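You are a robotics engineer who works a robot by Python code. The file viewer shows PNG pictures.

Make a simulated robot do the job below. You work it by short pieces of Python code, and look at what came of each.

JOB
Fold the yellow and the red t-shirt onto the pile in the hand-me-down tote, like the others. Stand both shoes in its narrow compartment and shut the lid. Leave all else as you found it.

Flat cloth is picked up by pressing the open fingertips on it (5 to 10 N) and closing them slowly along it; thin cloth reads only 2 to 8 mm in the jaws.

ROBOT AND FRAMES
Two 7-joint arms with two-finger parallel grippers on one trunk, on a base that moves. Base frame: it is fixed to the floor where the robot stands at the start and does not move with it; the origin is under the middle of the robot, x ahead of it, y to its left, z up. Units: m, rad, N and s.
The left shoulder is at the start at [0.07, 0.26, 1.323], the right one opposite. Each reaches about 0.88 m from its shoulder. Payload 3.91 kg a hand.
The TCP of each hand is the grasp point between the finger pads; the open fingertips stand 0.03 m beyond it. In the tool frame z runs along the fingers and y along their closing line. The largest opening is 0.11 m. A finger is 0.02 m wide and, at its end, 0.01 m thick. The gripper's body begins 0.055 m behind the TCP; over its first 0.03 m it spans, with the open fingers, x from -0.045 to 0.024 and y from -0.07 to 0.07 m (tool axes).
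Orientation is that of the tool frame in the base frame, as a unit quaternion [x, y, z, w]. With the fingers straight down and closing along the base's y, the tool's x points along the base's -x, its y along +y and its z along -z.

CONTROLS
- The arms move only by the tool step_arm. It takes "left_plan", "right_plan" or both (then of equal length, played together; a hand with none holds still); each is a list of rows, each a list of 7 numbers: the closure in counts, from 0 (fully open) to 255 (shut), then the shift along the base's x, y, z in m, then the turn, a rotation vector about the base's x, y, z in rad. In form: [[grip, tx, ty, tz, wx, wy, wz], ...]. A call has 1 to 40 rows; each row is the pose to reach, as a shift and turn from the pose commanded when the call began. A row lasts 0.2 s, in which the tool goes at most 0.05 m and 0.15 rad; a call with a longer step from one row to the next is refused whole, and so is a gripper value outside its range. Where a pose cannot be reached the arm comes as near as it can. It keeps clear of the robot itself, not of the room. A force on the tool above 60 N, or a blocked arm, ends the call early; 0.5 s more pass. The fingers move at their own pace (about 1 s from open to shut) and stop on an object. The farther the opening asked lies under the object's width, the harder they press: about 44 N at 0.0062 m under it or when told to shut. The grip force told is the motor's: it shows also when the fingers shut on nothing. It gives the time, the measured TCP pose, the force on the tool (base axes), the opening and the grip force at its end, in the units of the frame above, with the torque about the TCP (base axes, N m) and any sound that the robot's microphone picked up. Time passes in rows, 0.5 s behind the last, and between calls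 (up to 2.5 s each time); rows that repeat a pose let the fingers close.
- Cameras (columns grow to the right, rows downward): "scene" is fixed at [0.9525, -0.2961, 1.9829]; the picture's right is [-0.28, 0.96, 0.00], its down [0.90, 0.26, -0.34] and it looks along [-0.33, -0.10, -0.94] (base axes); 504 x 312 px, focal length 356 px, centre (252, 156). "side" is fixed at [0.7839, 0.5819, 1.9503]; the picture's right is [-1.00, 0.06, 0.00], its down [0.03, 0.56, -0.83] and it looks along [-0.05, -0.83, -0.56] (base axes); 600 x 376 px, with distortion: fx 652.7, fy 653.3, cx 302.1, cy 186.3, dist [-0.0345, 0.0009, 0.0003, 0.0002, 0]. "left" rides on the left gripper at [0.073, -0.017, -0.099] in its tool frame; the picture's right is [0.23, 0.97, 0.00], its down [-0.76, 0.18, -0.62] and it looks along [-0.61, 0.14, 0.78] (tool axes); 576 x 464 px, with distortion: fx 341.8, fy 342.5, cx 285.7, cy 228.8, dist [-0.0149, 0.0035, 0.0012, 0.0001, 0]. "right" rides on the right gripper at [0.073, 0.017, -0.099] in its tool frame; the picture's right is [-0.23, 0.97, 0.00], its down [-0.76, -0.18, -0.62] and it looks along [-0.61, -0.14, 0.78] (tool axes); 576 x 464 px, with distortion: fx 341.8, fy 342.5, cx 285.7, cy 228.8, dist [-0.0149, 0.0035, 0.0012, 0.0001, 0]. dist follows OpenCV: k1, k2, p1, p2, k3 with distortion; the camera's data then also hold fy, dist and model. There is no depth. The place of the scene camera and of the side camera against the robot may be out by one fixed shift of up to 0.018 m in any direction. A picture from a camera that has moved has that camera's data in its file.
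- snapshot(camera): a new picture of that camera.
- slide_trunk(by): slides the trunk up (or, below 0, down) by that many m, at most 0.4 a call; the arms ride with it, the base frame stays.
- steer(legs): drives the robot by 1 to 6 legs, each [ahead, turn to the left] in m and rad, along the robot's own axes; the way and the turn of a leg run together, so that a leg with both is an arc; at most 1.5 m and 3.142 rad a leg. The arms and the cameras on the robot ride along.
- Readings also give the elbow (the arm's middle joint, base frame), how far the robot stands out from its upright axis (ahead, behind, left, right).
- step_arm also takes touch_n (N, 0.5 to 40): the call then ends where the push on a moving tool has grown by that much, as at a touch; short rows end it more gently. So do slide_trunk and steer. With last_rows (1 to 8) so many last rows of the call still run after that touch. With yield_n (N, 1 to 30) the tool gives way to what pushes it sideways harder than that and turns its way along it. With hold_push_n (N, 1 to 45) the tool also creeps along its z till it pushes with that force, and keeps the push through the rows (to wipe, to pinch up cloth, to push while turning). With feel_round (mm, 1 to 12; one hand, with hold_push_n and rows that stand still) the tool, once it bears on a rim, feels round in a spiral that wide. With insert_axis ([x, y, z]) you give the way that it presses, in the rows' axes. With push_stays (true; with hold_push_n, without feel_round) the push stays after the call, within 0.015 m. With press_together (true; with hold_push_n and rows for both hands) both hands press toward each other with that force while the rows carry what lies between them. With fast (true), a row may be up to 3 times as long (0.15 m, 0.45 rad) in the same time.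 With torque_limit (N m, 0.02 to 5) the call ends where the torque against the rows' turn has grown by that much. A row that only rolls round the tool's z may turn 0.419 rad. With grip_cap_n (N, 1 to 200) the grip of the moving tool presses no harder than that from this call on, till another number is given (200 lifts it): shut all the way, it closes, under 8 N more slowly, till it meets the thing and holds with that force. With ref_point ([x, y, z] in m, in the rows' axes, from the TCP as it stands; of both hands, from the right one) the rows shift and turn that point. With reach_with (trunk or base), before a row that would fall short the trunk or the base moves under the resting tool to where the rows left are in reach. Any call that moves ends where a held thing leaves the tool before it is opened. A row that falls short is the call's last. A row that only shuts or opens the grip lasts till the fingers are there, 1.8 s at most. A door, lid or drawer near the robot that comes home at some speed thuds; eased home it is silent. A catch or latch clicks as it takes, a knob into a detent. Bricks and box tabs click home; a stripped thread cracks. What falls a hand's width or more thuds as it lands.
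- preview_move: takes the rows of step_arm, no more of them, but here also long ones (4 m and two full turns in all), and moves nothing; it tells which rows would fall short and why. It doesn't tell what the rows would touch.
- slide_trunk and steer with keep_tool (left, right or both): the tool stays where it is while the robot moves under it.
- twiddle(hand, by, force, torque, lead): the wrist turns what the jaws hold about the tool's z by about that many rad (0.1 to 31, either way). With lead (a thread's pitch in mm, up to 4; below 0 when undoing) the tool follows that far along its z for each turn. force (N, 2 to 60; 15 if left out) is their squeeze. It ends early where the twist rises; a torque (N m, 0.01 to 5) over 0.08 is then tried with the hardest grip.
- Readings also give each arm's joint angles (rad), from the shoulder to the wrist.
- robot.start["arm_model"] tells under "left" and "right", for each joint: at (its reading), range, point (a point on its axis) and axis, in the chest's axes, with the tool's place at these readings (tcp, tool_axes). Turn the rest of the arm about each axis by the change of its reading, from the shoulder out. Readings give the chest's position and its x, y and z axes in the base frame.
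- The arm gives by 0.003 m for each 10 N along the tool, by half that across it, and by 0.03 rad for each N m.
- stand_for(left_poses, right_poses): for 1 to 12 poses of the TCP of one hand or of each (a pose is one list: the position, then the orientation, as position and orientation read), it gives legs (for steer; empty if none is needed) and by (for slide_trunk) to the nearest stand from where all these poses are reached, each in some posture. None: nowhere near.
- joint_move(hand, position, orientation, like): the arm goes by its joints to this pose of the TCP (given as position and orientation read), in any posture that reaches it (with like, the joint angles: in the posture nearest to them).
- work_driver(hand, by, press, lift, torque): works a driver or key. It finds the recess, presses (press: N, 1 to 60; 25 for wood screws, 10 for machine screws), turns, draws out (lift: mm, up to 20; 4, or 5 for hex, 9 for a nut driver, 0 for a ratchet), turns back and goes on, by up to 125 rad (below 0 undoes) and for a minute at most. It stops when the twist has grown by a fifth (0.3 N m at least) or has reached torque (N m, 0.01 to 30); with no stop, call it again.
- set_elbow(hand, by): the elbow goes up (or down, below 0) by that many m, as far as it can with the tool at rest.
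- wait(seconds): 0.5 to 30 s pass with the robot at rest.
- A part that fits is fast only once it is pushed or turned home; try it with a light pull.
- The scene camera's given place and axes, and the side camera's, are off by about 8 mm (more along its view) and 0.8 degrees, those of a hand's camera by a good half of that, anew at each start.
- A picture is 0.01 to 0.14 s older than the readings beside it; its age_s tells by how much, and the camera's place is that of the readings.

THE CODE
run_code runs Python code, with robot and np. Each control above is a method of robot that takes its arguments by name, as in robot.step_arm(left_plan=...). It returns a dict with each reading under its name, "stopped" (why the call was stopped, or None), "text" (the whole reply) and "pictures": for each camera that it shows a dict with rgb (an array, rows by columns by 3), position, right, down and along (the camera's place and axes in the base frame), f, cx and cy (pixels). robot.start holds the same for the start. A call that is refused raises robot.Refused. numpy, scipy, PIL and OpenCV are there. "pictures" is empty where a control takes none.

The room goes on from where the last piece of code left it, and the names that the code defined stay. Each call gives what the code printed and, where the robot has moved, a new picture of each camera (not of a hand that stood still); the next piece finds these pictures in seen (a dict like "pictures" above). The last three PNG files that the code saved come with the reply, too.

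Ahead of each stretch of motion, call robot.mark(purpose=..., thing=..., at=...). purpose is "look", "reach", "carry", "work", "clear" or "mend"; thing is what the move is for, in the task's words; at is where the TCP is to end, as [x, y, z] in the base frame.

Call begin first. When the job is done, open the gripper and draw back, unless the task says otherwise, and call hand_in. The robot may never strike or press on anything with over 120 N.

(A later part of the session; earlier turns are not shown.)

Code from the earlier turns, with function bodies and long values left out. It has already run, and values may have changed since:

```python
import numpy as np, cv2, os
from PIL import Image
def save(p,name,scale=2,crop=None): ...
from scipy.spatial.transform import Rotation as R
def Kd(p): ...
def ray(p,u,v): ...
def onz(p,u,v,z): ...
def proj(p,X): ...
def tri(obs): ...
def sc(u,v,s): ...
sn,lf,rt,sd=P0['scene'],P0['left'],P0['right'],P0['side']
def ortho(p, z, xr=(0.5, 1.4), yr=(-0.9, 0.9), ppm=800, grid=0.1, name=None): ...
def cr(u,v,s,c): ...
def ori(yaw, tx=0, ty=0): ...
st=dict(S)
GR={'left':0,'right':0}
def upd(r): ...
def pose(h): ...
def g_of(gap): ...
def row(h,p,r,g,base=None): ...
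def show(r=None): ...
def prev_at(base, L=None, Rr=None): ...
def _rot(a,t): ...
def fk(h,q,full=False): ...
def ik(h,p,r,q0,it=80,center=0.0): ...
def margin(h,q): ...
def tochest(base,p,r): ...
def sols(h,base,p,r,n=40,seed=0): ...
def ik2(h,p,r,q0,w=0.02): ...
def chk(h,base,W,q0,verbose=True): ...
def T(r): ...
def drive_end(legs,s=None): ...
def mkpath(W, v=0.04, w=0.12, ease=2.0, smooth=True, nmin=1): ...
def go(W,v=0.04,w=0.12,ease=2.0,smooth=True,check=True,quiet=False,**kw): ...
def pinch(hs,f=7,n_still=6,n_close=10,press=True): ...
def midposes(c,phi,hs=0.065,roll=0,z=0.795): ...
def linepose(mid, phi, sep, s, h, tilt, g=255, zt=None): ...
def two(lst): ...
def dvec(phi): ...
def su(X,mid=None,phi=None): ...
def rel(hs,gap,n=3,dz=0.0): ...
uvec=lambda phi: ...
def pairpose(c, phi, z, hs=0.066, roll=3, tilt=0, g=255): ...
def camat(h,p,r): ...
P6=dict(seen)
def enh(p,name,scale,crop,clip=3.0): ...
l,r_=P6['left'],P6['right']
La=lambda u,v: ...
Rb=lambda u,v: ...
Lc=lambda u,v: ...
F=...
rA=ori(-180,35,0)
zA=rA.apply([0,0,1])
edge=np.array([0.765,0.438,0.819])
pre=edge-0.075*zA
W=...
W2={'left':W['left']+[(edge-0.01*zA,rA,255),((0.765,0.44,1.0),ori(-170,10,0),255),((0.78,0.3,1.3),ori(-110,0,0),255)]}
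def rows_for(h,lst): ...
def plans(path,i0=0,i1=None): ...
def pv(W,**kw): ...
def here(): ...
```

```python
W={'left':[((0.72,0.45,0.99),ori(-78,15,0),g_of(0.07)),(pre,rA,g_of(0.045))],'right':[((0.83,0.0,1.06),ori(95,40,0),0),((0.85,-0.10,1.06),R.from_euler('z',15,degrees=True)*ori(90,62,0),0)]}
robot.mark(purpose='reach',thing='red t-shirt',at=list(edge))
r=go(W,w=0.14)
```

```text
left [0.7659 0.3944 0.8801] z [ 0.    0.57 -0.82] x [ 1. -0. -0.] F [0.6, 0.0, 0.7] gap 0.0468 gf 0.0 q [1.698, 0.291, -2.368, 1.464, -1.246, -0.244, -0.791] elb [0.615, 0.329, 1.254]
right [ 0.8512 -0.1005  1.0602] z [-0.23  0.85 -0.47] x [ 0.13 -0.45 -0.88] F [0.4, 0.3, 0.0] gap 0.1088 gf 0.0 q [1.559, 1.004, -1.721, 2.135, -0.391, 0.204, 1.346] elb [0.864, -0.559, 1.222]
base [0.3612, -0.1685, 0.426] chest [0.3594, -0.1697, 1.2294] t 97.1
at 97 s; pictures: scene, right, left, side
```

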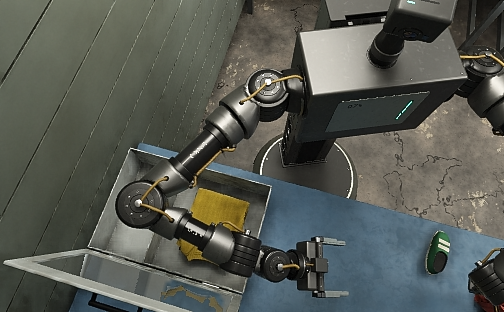

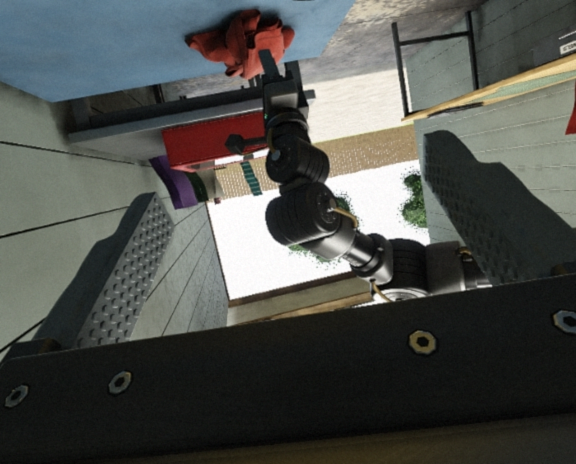

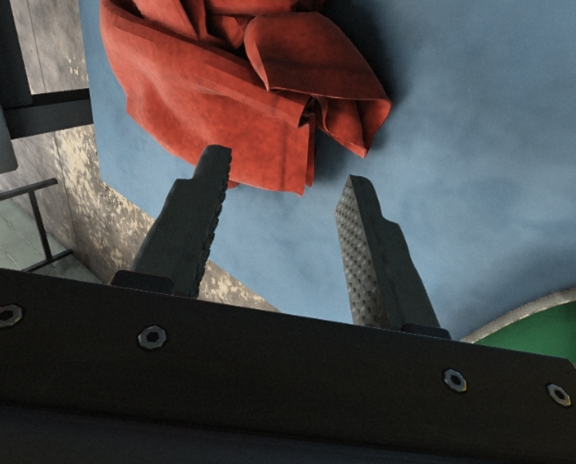

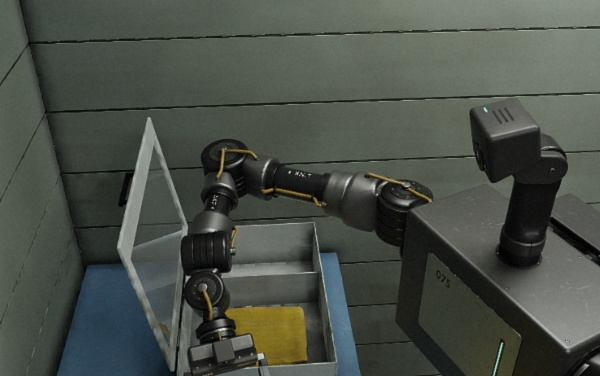

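```python
P7=dict(seen)
enh(seen['left'],'a.png',5,(170,0,420,220),clip=2.5)
enh(seen['right'],'b.png',8,(175,0,315,100),clip=2.5)
```

```text
at 97 s; pictures: a.png, b.png
```

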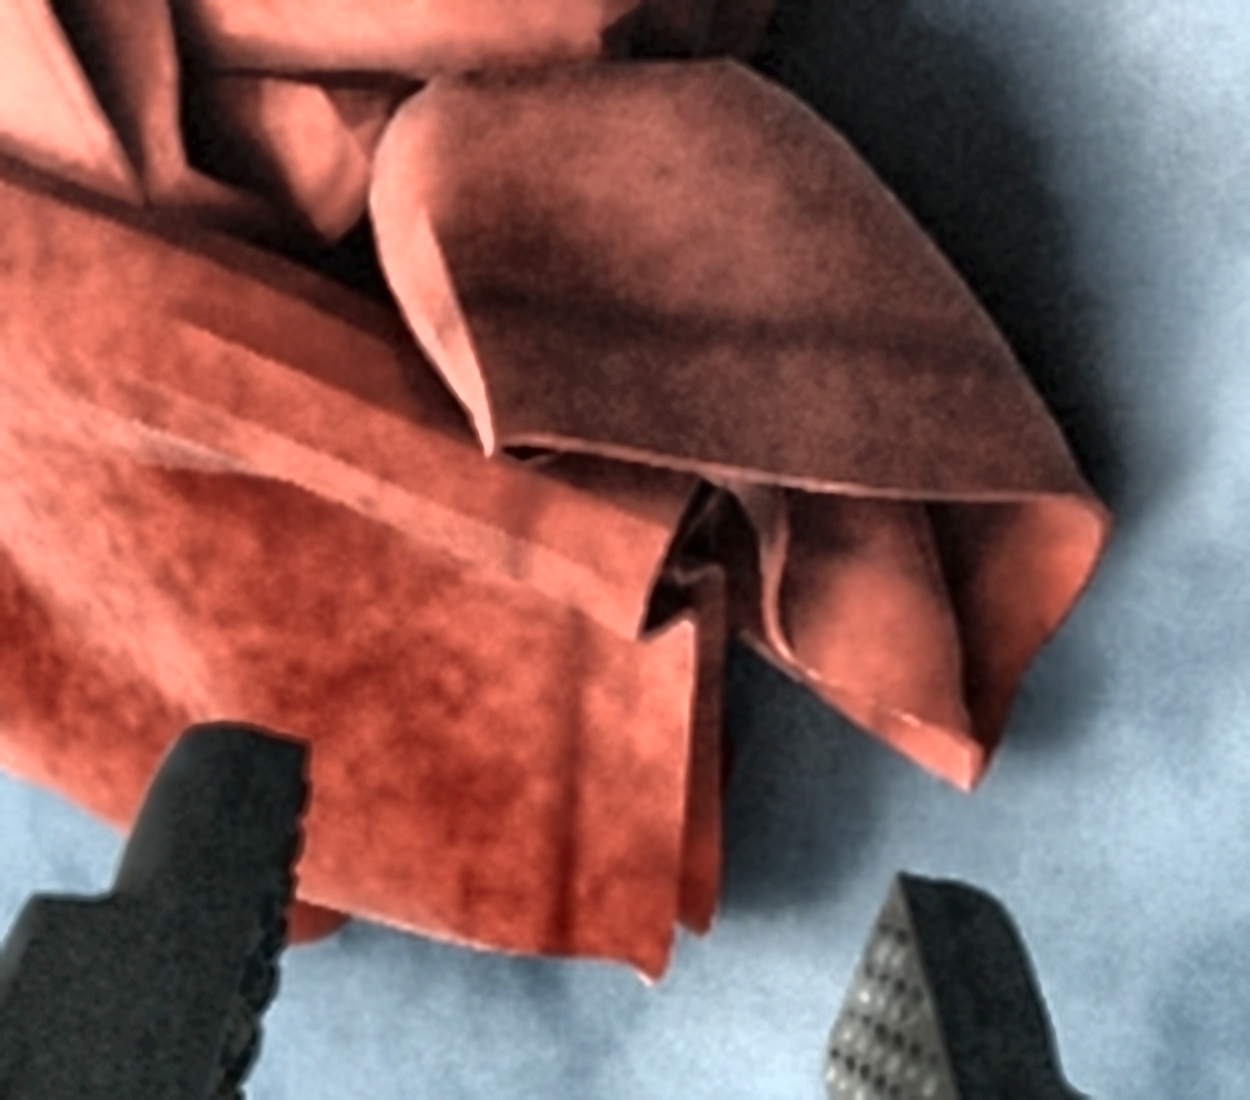

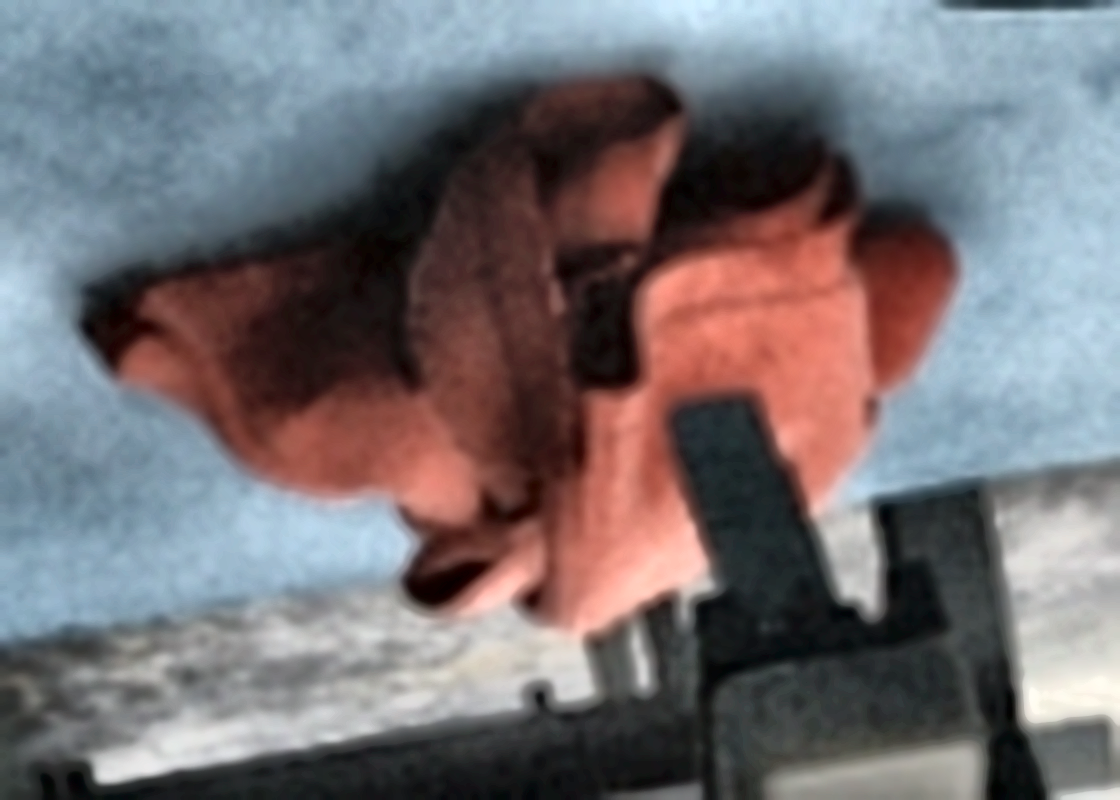

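```python
l7,r7=P7['left'],P7['right']
Ld=lambda u,v:(l7,*cr(u,v,5,(170,0)));Re=lambda u,v:(r7,*cr(u,v,8,(175,0)))
F={'B corner':[Ld(490,452),La(205,566)],'B corner+r':[Ld(490,452),La(205,566),Rb(640,580)],'B stitch':[Ld(445,325),La(258,635)],'B end':[Ld(385,130),La(345,705)],
'loop':[Ld(1110,510),La(88,335)],'tip':[Ld(972,785),La(185,160)],'ridge outer':[Ld(680,520),La(170,475)],'ridge inner':[Ld(640,635),La(212,420)],'ridge stitch':[Ld(545,465),La(232,535)],
'hem mid':[Ld(692,622),La(285,370)],'end':[Ld(655,980),La(440,85)],'end stitch':[Ld(562,955),La(440,155)],'roll root':[Ld(145,200),La(470,760)]}
for k,o in F.items(): print(k,tri(o))
print(tri([Ld(490,452),Rb(640,580)]),tri([Ld(1110,510),Rb(548,165)]),tri([Ld(655,980),Rb(1018,258)]))
```

```text
B corner (array([0.7884, 0.4475, 0.8276]), [0.0003, 0.0003])
B corner+r (array([0.7879, 0.4476, 0.831 ]), [0.0022, 0.0013, 0.0025])
B stitch (array([0.7965, 0.4602, 0.8221]), [0.0006, 0.0006])
B end (array([0.8078, 0.4817, 0.8079]), [0.0002, 0.0002])
loop (array([0.792 , 0.4065, 0.7671]), [0.0027, 0.0027])
tip (array([0.7543, 0.4081, 0.7665]), [0.0012, 0.0012])
ridge outer (array([0.7851, 0.4344, 0.812 ]), [0.0007, 0.0007])
ridge inner (array([0.7721, 0.4356, 0.8121]), [0.0008, 0.0008])
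ridge stitch (array([0.786 , 0.4483, 0.8169]), [0.0002, 0.0002])
hem mid (array([0.7667, 0.4411, 0.7893]), [0.0007, 0.0007])
end (array([0.713 , 0.4374, 0.7792]), [0.0016, 0.0016])
end stitch (array([0.7187, 0.444 , 0.7943]), [0.0006, 0.0006])
roll root (array([0.7955, 0.5036, 0.8206]), [0.0005, 0.0005])
(array([0.7891, 0.4451, 0.8342]), [0.0021, 0.0021]) (array([0.7917, 0.402 , 0.7782]), [0.0019, 0.0019]) (array([0.7161, 0.4336, 0.7892]), [0.0028, 0.0028])
at 97 s; pictures: none, as the robot has not moved
```

```python
def tips(h,p=None,r=None,gap=None):
    if p is None: p,r=pose(h)
    gap=st[h+'_finger_gap'] if gap is None else gap
    return np.array([p+r.apply([x,y*gap/2,0.03]) for y in (-1,1) for x in (0.01,-0.01)])
print(proj(l7,tips('left')).round(1))
print(cr(305,742,5,(170,0)),cr(900,875,5,(170,0)),cr(830,1060,5,(170,0)))
print(proj(r7,tips('right')).round(1))
# left fingertips as the right camera sees them
print([( (u+.5-175)*8,(v+.5)*8) for u,v in proj(r7,tips('left')).round(1)])
enh(r7,'a.png',4,(90,110,500,300),clip=2)
```

```text
[[234.  148.3]
 [227.8 189.3]
 [343.5 171.5]
 [329.2 209. ]]
(230.6, 148.0) (349.6, 174.6) (335.6, 211.6)
[[158.4 185. ]
 [177.6 220.9]
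 [416.1 130.1]
 [416.  174.3]]
[(np.float64(685.5999999999999), np.float64(609.6)), (np.float64(771.1999999999998), np.float64(595.2)), (np.float64(675.1999999999998), np.float64(424.8)), (np.float64(767.1999999999998), np.float64(410.4))]
at 97 s; pictures: a.png
```

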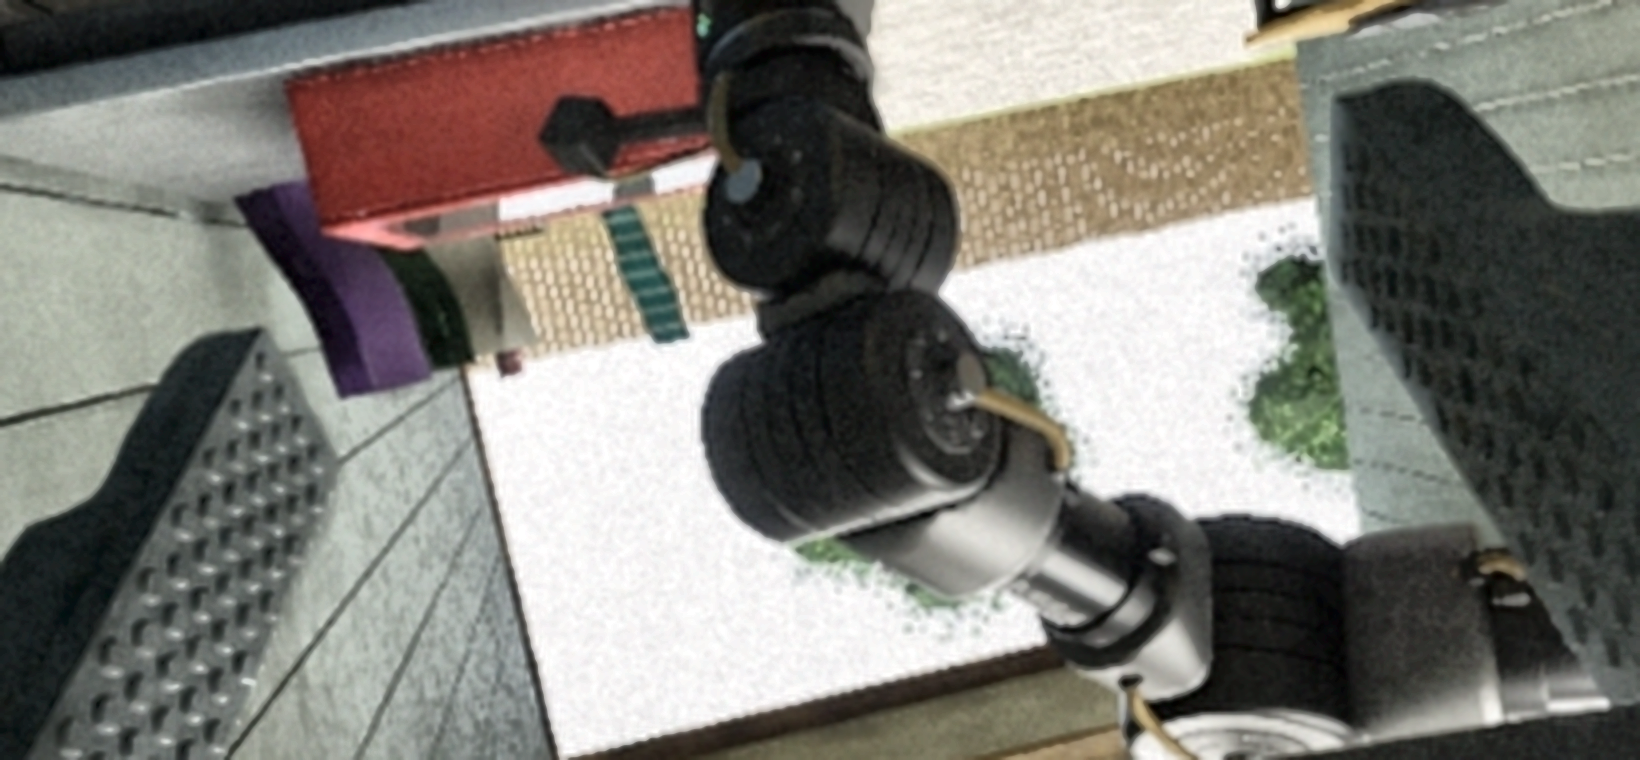

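```python
def nrm(v): v=np.array(v,float);return v/np.linalg.norm(v)
def frame(z,x):
    z=nrm(z);x=nrm(np.array(x)-np.dot(x,z)*z);return R.from_matrix(np.stack([x,np.cross(z,x),z],1))
Bc=np.array([0.788,0.447,0.829]);v1=nrm([0.004,-0.041,-0.061]);v2=nrm([0.02,0.035,-0.021])
zB=nrm(0.7*v1+v2);rB=frame(zB,-v1);print(zB,rB.as_matrix().T.round(2))
nB=nrm(np.cross(v1,v2))
preB=Bc-0.04*zB+0.001*nB
W={'left':[(preB-0.03*zB,rB,g_of(0.03)),(preB,rB,g_of(0.022))]}
robot.mark(purpose='reach',thing='red t-shirt',at=list(Bc-0.006*zB))
r=go(W,v=0.02)
```

```text
[ 0.39576963  0.31468808 -0.86275015] [[ 0.2   0.89  0.42]
 [ 0.9  -0.34  0.29]
 [ 0.4   0.31 -0.86]]
left [0.7725 0.4341 0.8646] z [ 0.4   0.31 -0.86] x [0.2  0.89 0.41] F [0.5, -0.3, 0.3] gap 0.0238 gf 0.1 q [1.569, 0.773, -2.065, 1.607, -0.794, -0.476, 0.038] elb [0.478, 0.439, 1.214]
right [ 0.8506 -0.1003  1.0604] z [-0.23  0.85 -0.47] x [ 0.13 -0.45 -0.88] F [0.2, 0.2, 0.0] gap 0.1088 gf 0.0 q [1.559, 1.004, -1.721, 2.135, -0.391, 0.202, 1.347] elb [0.864, -0.559, 1.222]
base [0.3612, -0.1685, 0.426] chest [0.3591, -0.1696, 1.2295] t 100.8
at 101 s; pictures: scene, left, side
```

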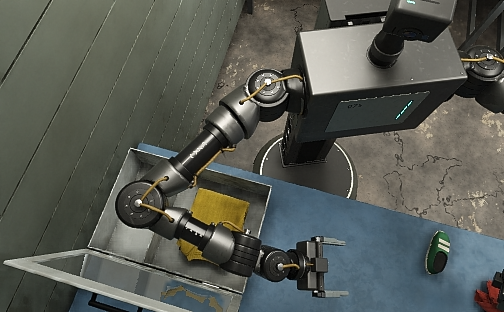

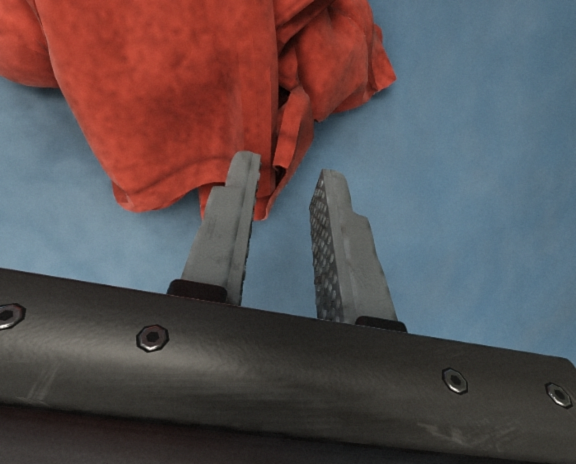

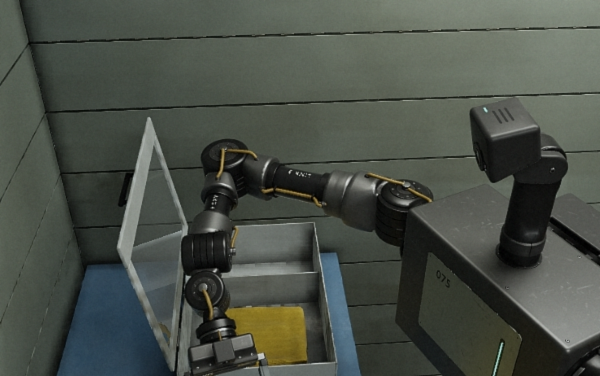

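```python
l8=seen['left']
def overlay(p,name,scale,crop,ptsets,clip=2.0):
    enh(p,name,scale,crop,clip);im=np.array(Image.open(name))
    for pts,col in ptsets:
        uv=proj(p,pts);uv=((uv-np.array(crop[:2])+.5)*scale).astype(int)
        for a in uv: cv2.circle(im,tuple(int(x) for x in a),4,col,-1)
        if len(uv)==4:
            cv2.line(im,tuple(int(x) for x in uv[0]),tuple(int(x) for x in uv[1]),col,1);cv2.line(im,tuple(int(x) for x in uv[2]),tuple(int(x) for x in uv[3]),col,1)
    Image.fromarray(im).save(name)
gB=Bc-0.006*zB+0.001*nB
overlay(l8,'a.png',7,(200,60,370,230),[(tips('left',gB,rB),(0,255,0)),(tips('left'),(255,255,0)),(Bc[None],(0,0,255))])
```

```text
at 101 s; pictures: a.png
```

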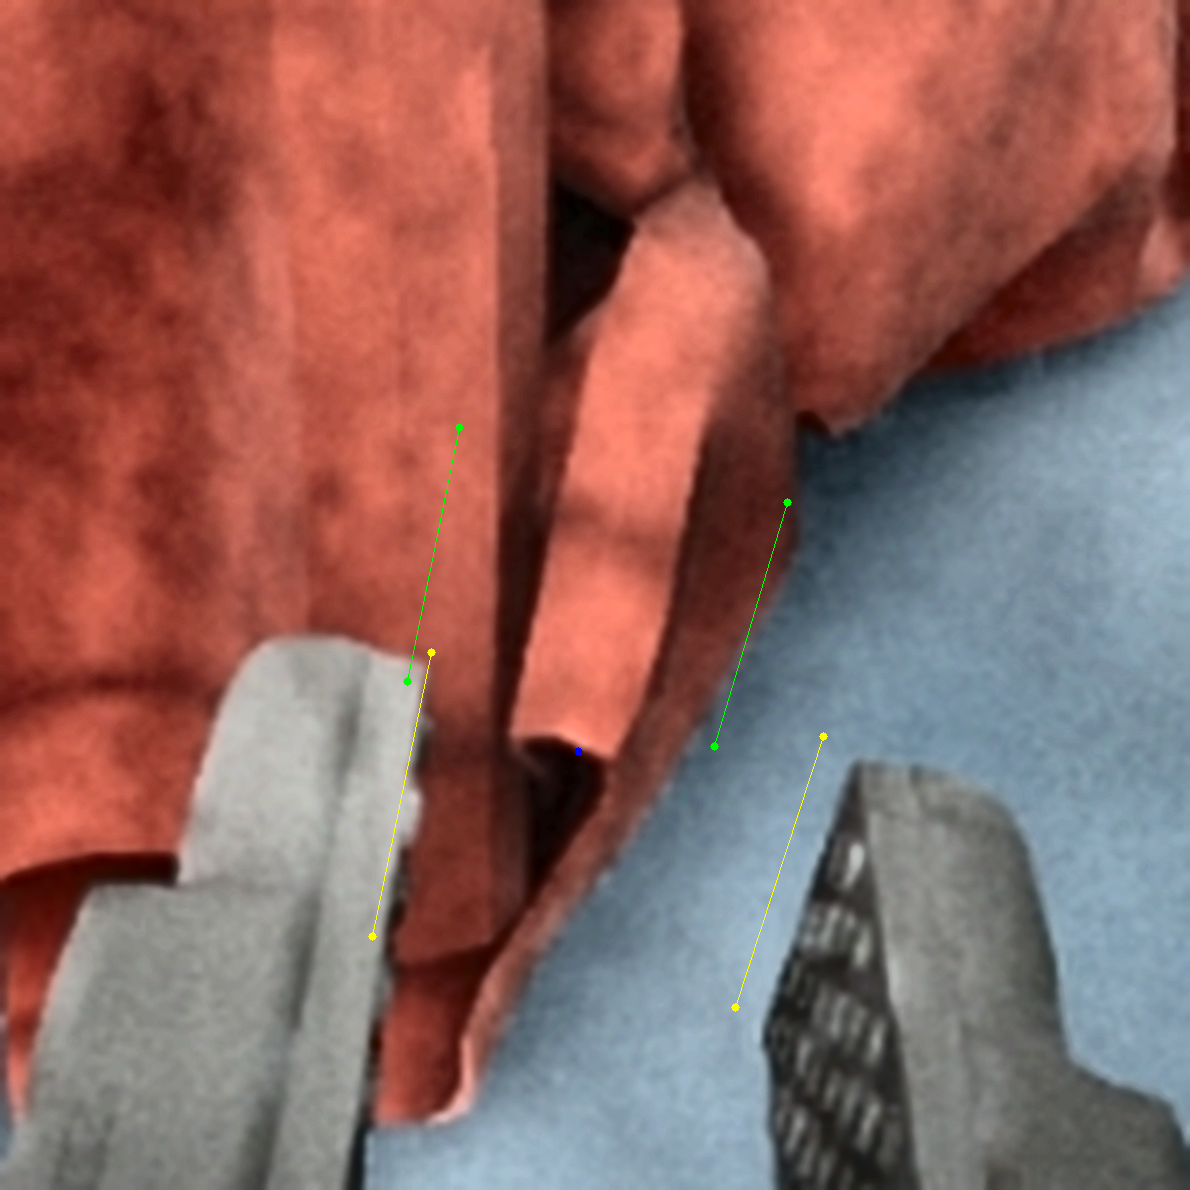

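```python
def grip(hs,g=255,n=5):
    r=upd(robot.step_arm(**{h+'_plan':[[int(x),0,0,0,0,0,0] for x in np.linspace(GR[h],g,n+1)[1:]]+[[g,0,0,0,0,0,0]] for h in hs}))
    for h in hs: GR[h]=g
    return r
gB=Bc-0.005*zB+0.0065*nB
r=go({'left':[(Bc-0.033*zB+0.0065*nB,rB,GR['left']),(gB,rB,GR['left'])]},v=0.01,quiet=True)
r=grip(['left'],n=3);show(r)
```

```text
left [0.7927 0.4432 0.8349] z [ 0.4   0.31 -0.86] x [0.2  0.89 0.42] F [0.4, 0.1, 0.2] gap 0.0016 gf 44.6 q [1.499, 0.71, -2.066, 1.461, -0.724, -0.443, -0.026] elb [0.498, 0.427, 1.193]
right [ 0.8508 -0.1003  1.0603] z [-0.23  0.85 -0.47] x [ 0.13 -0.45 -0.88] F [0.3, 0.2, 0.1] gap 0.1088 gf 0.1 q [1.559, 1.004, -1.721, 2.135, -0.391, 0.202, 1.347] elb [0.864, -0.559, 1.222]
base [0.3612, -0.1685, 0.426] chest [0.3593, -0.1695, 1.2295] t 103.9
at 104 s; pictures: scene, left, side
```

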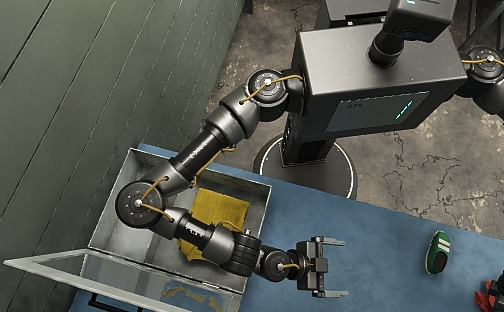

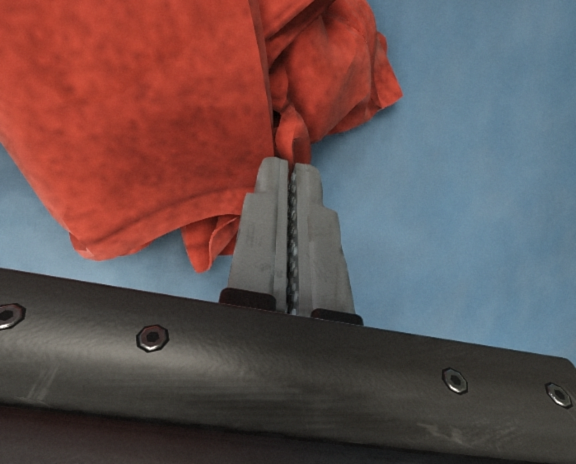

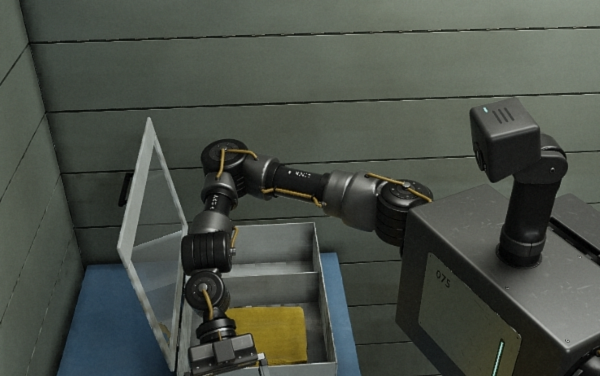

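```python
robot.mark(purpose='carry',thing='red t-shirt',at=[0.85,0.2,1.41])
r=upd(robot.slide_trunk(by=0.13));show(r)
rR=R.from_euler('z',8,degrees=True)*ori(90,70,0)
W={'left':[((0.81,0.45,1.15),ori(-95,10,-20),255),((0.82,0.43,1.39),ori(-90,5,-22),255),((0.84,0.23,1.41),ori(-90,0,-22),255)],
   'right':[((0.85,-0.10,1.16),pose('right')[1],0),((0.86,-0.10,1.12),rR,0),((0.87,-0.10,1.10),rR,0)]}
print(pv(W))
```

```text
left [0.7925 0.4433 0.964 ] z [ 0.39  0.32 -0.86] x [0.2  0.89 0.42] F [0.3, -0.2, 0.2] gap 0.0016 gf 44.2 q [1.51, 0.705, -2.091, 1.464, -0.714, -0.438, -0.014] elb [0.499, 0.427, 1.325]
right [ 0.8511 -0.1     1.1892] z [-0.23  0.85 -0.47] x [ 0.13 -0.45 -0.88] F [0.1, 0.4, 0.0] gap 0.1088 gf 0.2 q [1.567, 1.002, -1.74, 2.135, -0.38, 0.202, 1.346] elb [0.864, -0.558, 1.354]
base [0.3612, -0.1685, 0.426] chest [0.3598, -0.1693, 1.3596] t 106.2
19 rows: every row is in reach
at 107 s; pictures: scene, right, left, side
```

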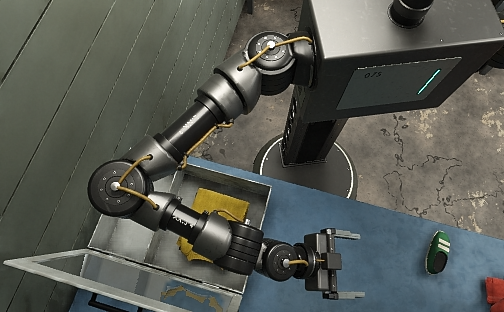

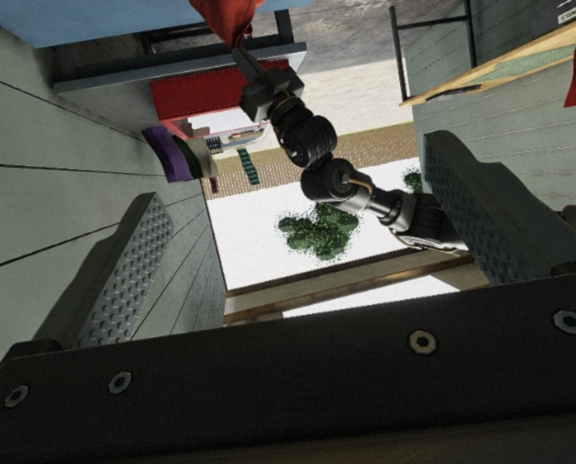

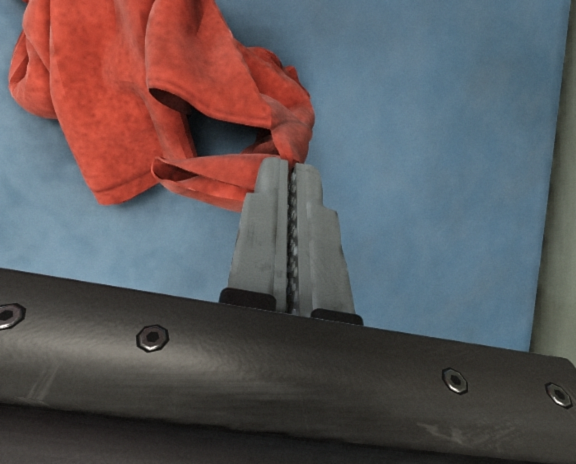

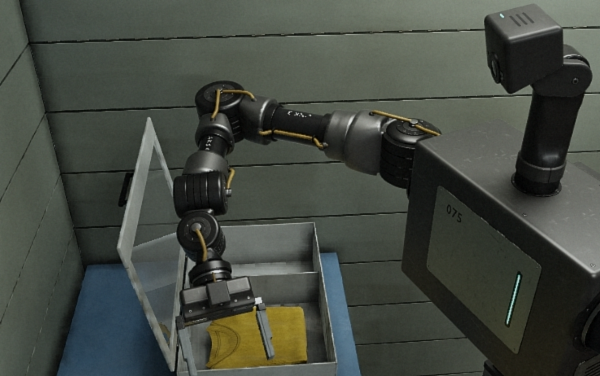

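```python
rR=R.from_euler('z',8,degrees=True)*ori(90,63,0)
W={'left':[((0.81,0.45,1.15),ori(-95,10,-20),255),((0.82,0.43,1.39),ori(-90,5,-22),255),((0.84,0.24,1.41),ori(-90,0,-22),255)],
   'right':[((0.86,-0.11,1.16),pose('right')[1],0),((0.87,-0.12,1.12),rR,0),((0.88,-0.13,1.10),rR,0)]}
r=go(W,v=0.035,ease=3)
```

```text
left [0.8398 0.2398 1.4112] z [ 0.37  0.   -0.93] x [0. 1. 0.] F [0.0, -0.3, -0.5] gap 0.0016 gf 43.9 q [2.391, 0.365, -2.019, 1.466, -1.196, 0.532, 0.73] elb [0.505, 0.302, 1.616]
right [ 0.8791 -0.1306  1.1011] z [-0.12  0.88 -0.45] x [ 0.06 -0.45 -0.89] F [0.3, 0.3, 0.1] gap 0.1088 gf 0.0 q [1.351, 1.056, -1.792, 2.037, -0.223, 0.161, 1.164] elb [0.848, -0.579, 1.306]
base [0.3612, -0.1685, 0.426] chest [0.3593, -0.1694, 1.3593] t 112.9
at 113 s; pictures: scene, right, left, side
```

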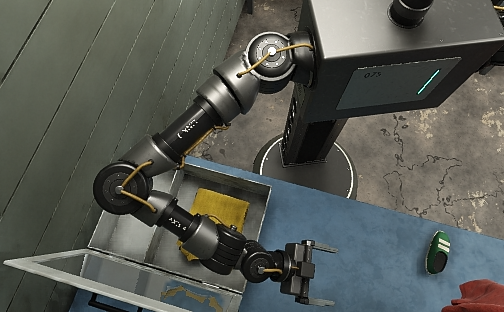

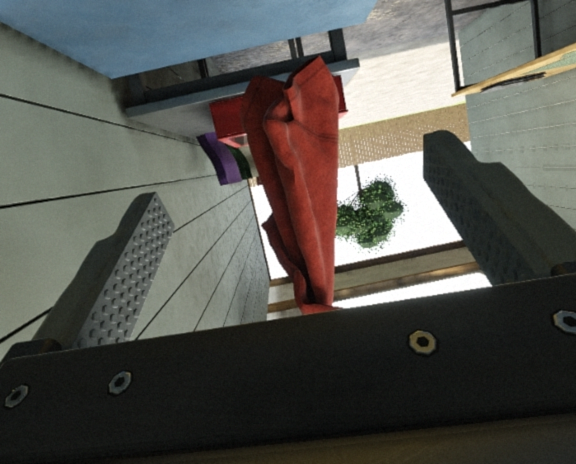

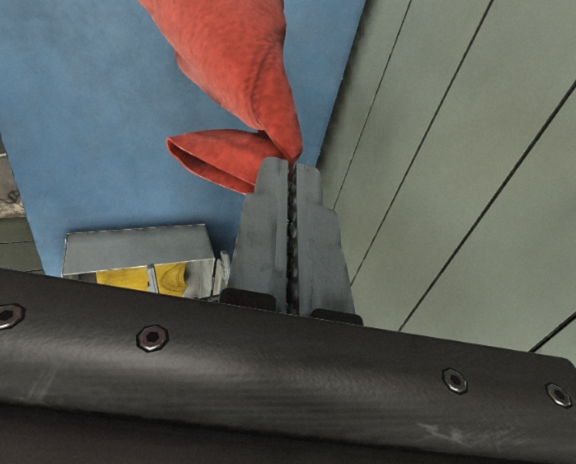

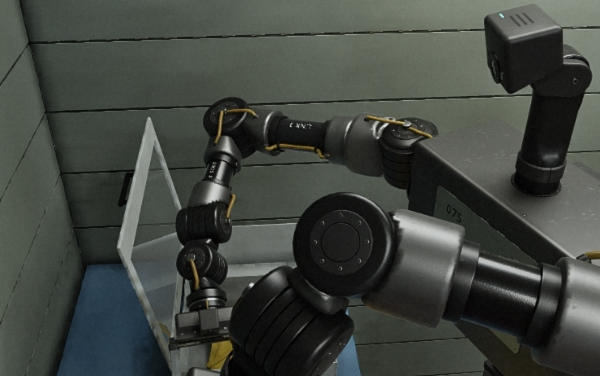

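```python
P8=dict(seen)
def enh180(p,name,scale,crop,clip=2.5):
    enh(p,name,scale,crop,clip);Image.open(name).rotate(180).save(name)
enh180(seen['right'],'a.png',4.5,(210,40,370,330))
enh(seen['left'],'b.png',5,(120,0,340,220))
enh(seen['scene'],'c.png',10,(420,250,504,312))
o,d=ray(seen['right'],320,56);print(o+d*(0.24-o[1])/d[1])
o,d=ray(seen['right'],262,224);print(o+d*(0.24-o[1])/d[1])
o,d=ray(seen['right'],315,308);print(o+d*(0.24-o[1])/d[1])
```

```text
[0.78810859 0.24       0.95180724]
[0.91384441 0.24       1.15995258]
[0.86244137 0.24       1.30461041]
at 113 s; pictures: a.png, b.png, c.png
```

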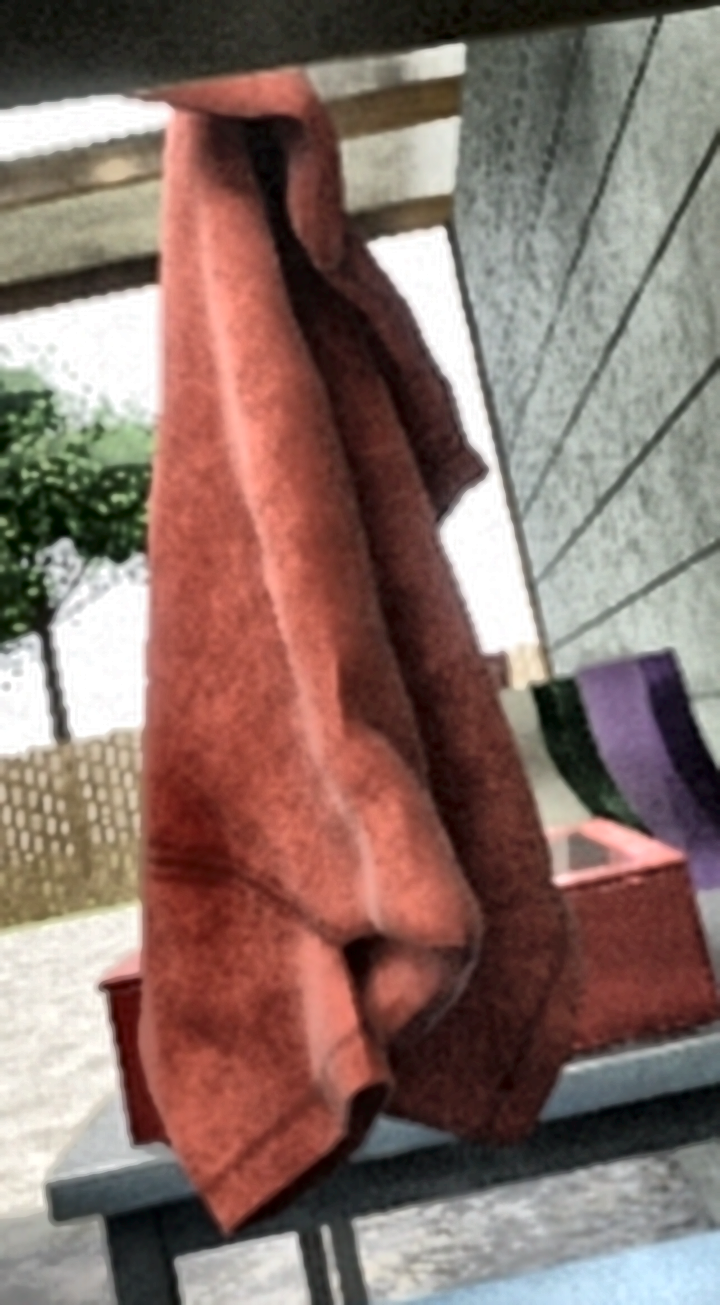

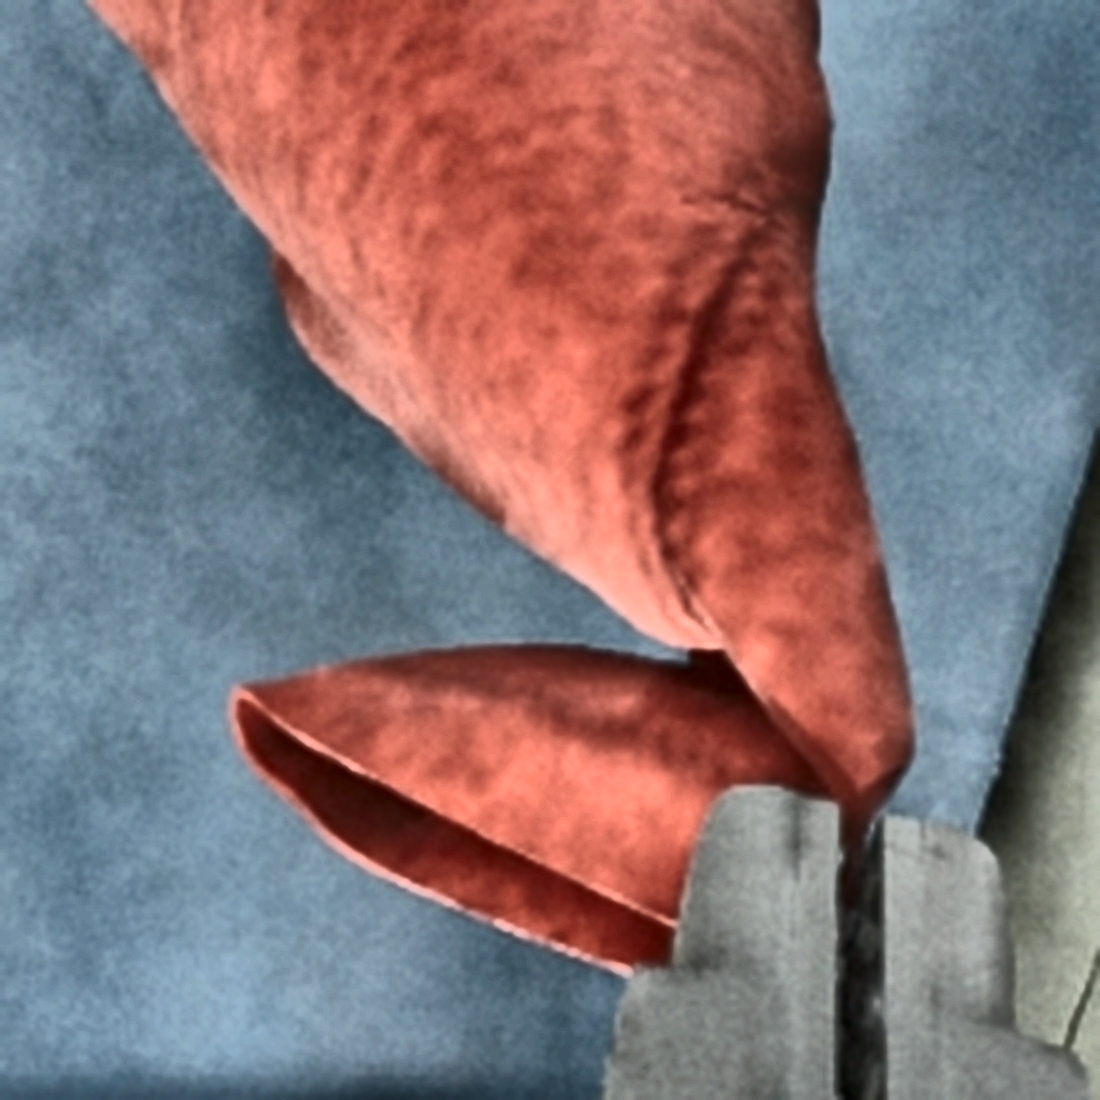

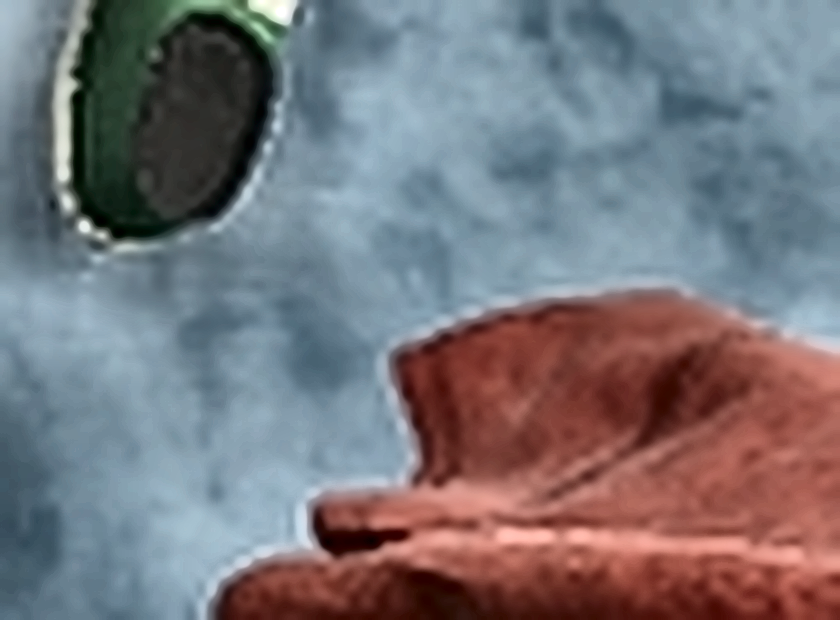

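```python
pL8,rL8=pose('left');tip8=pL8+0.03*rL8.apply([0,0,1])
def spin(ang,tip,r0=rL8):
    r=R.from_euler('z',ang,degrees=True)*r0;return (np.array(tip)-0.03*r.apply([0,0,1]),r,255)
W={'left':[spin(-65,(0.83,0.20,tip8[2]))]}
print(pv(W))
robot.mark(purpose='work',thing='red t-shirt',at=list(W['left'][0][0]))
r=go(W,w=0.09,ease=3)
```

```text
12 rows: every row is in reach
left [0.825  0.2101 1.4115] z [ 0.16 -0.34 -0.93] x [ 0.91  0.43 -0.  ] F [-0.3, 0.2, -0.7] gap 0.0016 gf 44.2 q [2.396, 0.325, -2.187, 1.321, -1.011, 1.03, -0.372] elb [0.514, 0.292, 1.617]
right [ 0.8797 -0.1304  1.1008] z [-0.12  0.88 -0.45] x [ 0.06 -0.45 -0.89] F [0.4, 0.3, 0.0] gap 0.1088 gf 0.0 q [1.351, 1.056, -1.792, 2.035, -0.223, 0.161, 1.164] elb [0.848, -0.579, 1.306]
base [0.3612, -0.1685, 0.426] chest [0.3596, -0.1696, 1.3593] t 121.9
at 122 s; pictures: scene, left, side
```

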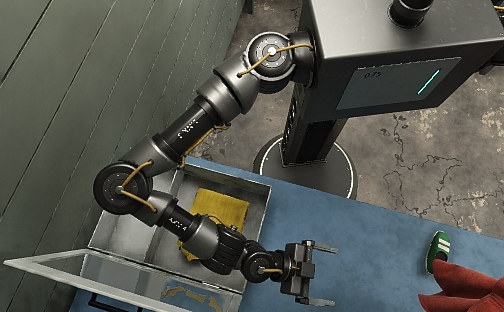

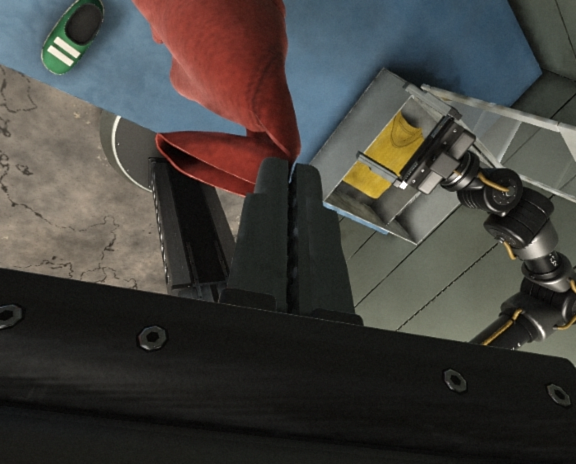

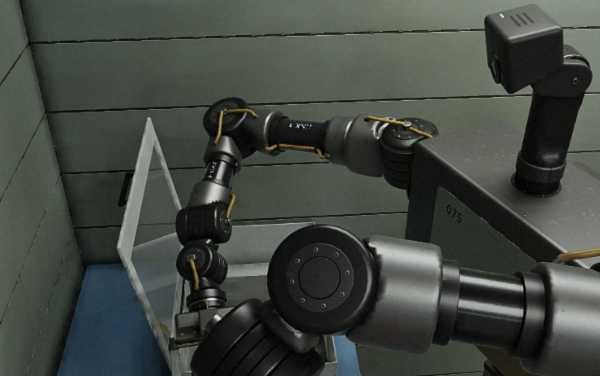

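```python
def snap(c):
    r=robot.snapshot(camera=c);return r['pictures'][c]
r9=snap('right');s9=seen['scene']
enh180(r9,'a.png',4.5,(210,20,410,330))
enh(s9,'c.png',10,(404,240,504,312))
```

```text
at 124 s; pictures: a.png, c.png
```

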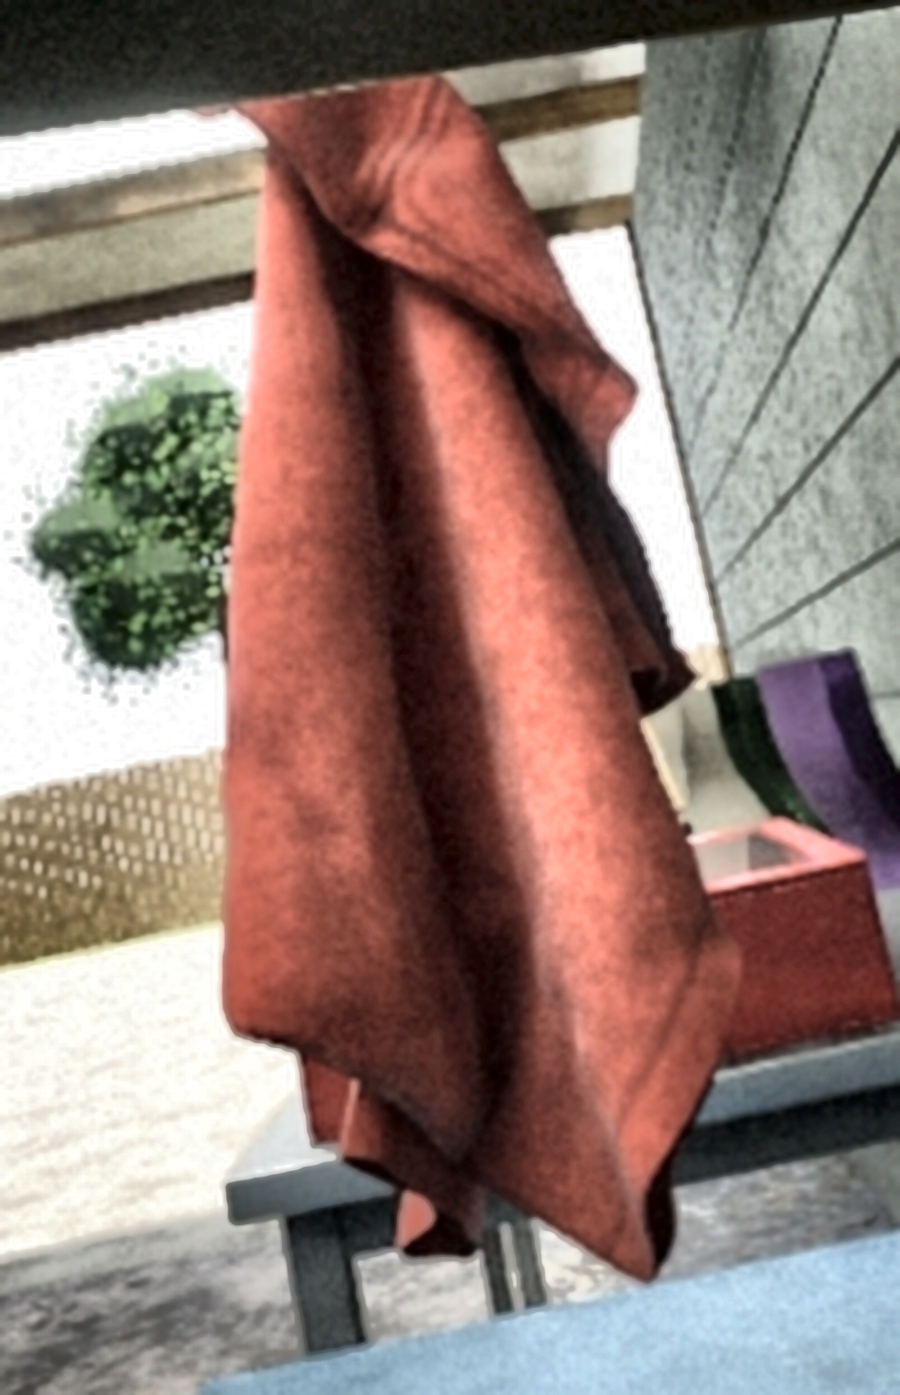

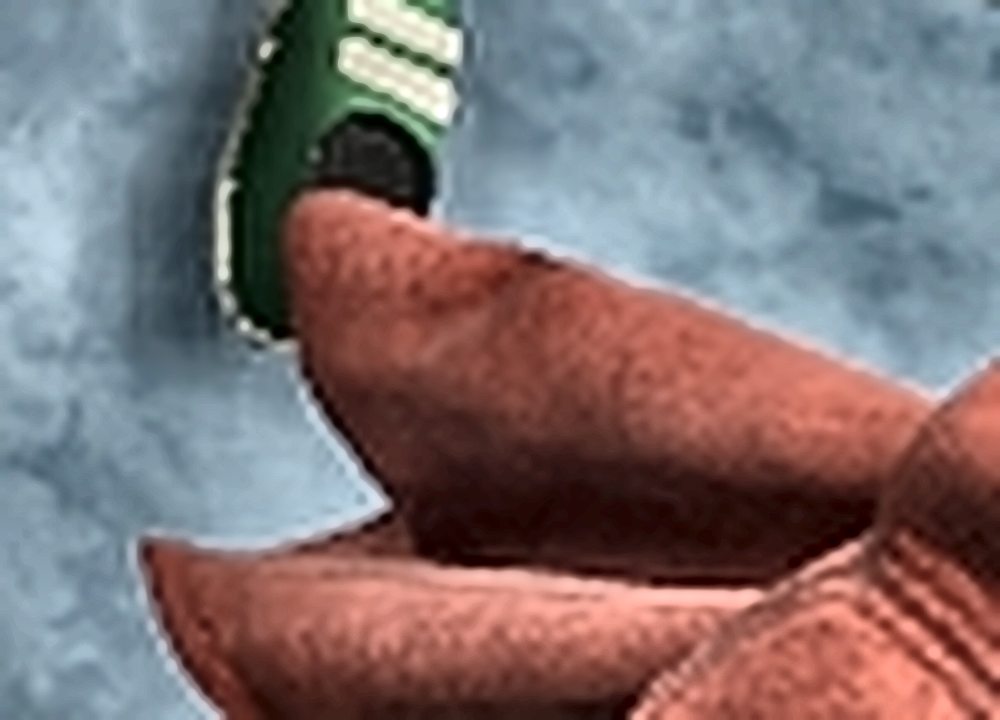

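```python
pL9,rL9=pose('left')
def moved(p,pa,ra,pb,rb):
    q=dict(p);D=rb*ra.inv()
    q['position']=D.apply(np.array(p['position'])-pa)+pb
    for k in ('right','down','along'): q[k]=D.apply(p[k])
    return q
def c180(u,v,s,crop):
    W_=(crop[2]-crop[0])*s;H_=(crop[3]-crop[1])*s
    return cr(W_-1-u,H_-1-v,s,crop)
r8m=moved(P8['right'],pL8,rL8,pL9,rL9);s8m=moved(P8['scene'],pL8,rL8,pL9,rL9)
V8=lambda u,v:(r8m,*c180(u,v,4.5,(210,40,370,330)));V9=lambda u,v:(r9,*c180(u,v,4.5,(210,20,410,330)))
print('H1',tri([V8(487,468),V9(638,388)]))
print('H1 alt',tri([V8(487,468),V9(697,678)]))
print('H2',tri([V8(515,1142),V9(650,1280)]),tri([V9(650,1280),(s9,*cr(142,540,10,(404,240)))]))
print('sleeve2 tip',tri([V8(228,1232),V9(403,1250)]),tri([V8(228,1232),V9(470,1252)]))
print('sleeve2 low',tri([V8(385,1090),V9(342,1160)]))
print('side fold',tri([V9(232,1025),(s9,*cr(310,200,10,(404,240)))]))
print('armpit1',tri([V8(325,268),V9(365,235)]))
print('tip',pL9+0.03*rL9.apply([0,0,1]))
```

```text
H1 (array([0.9068, 0.1602, 1.171 ]), [0.0002, 0.0002])
H1 alt (array([0.8987, 0.1553, 1.1297]), [0.0391, 0.0391])
H2 (array([0.8615, 0.1812, 0.9483]), [0.0057, 0.0057]) (array([0.8561, 0.1388, 0.9564]), [0.0065, 0.0065])
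sleeve2 tip (array([0.7879, 0.2426, 0.9508]), [0.0053, 0.0053]) (array([0.8059, 0.2551, 0.9439]), [0.0064, 0.0064])
sleeve2 low (array([0.7867, 0.1828, 0.9888]), [0.0021, 0.0021])
side fold (array([0.7688, 0.1391, 1.0321]), [0.0058, 0.0058])
armpit1 (array([0.8395, 0.1756, 1.2375]), [0.0014, 0.0014])
tip [0.82968858 0.19991984 1.38367229]
at 124 s; pictures: none, as the robot has not moved
```

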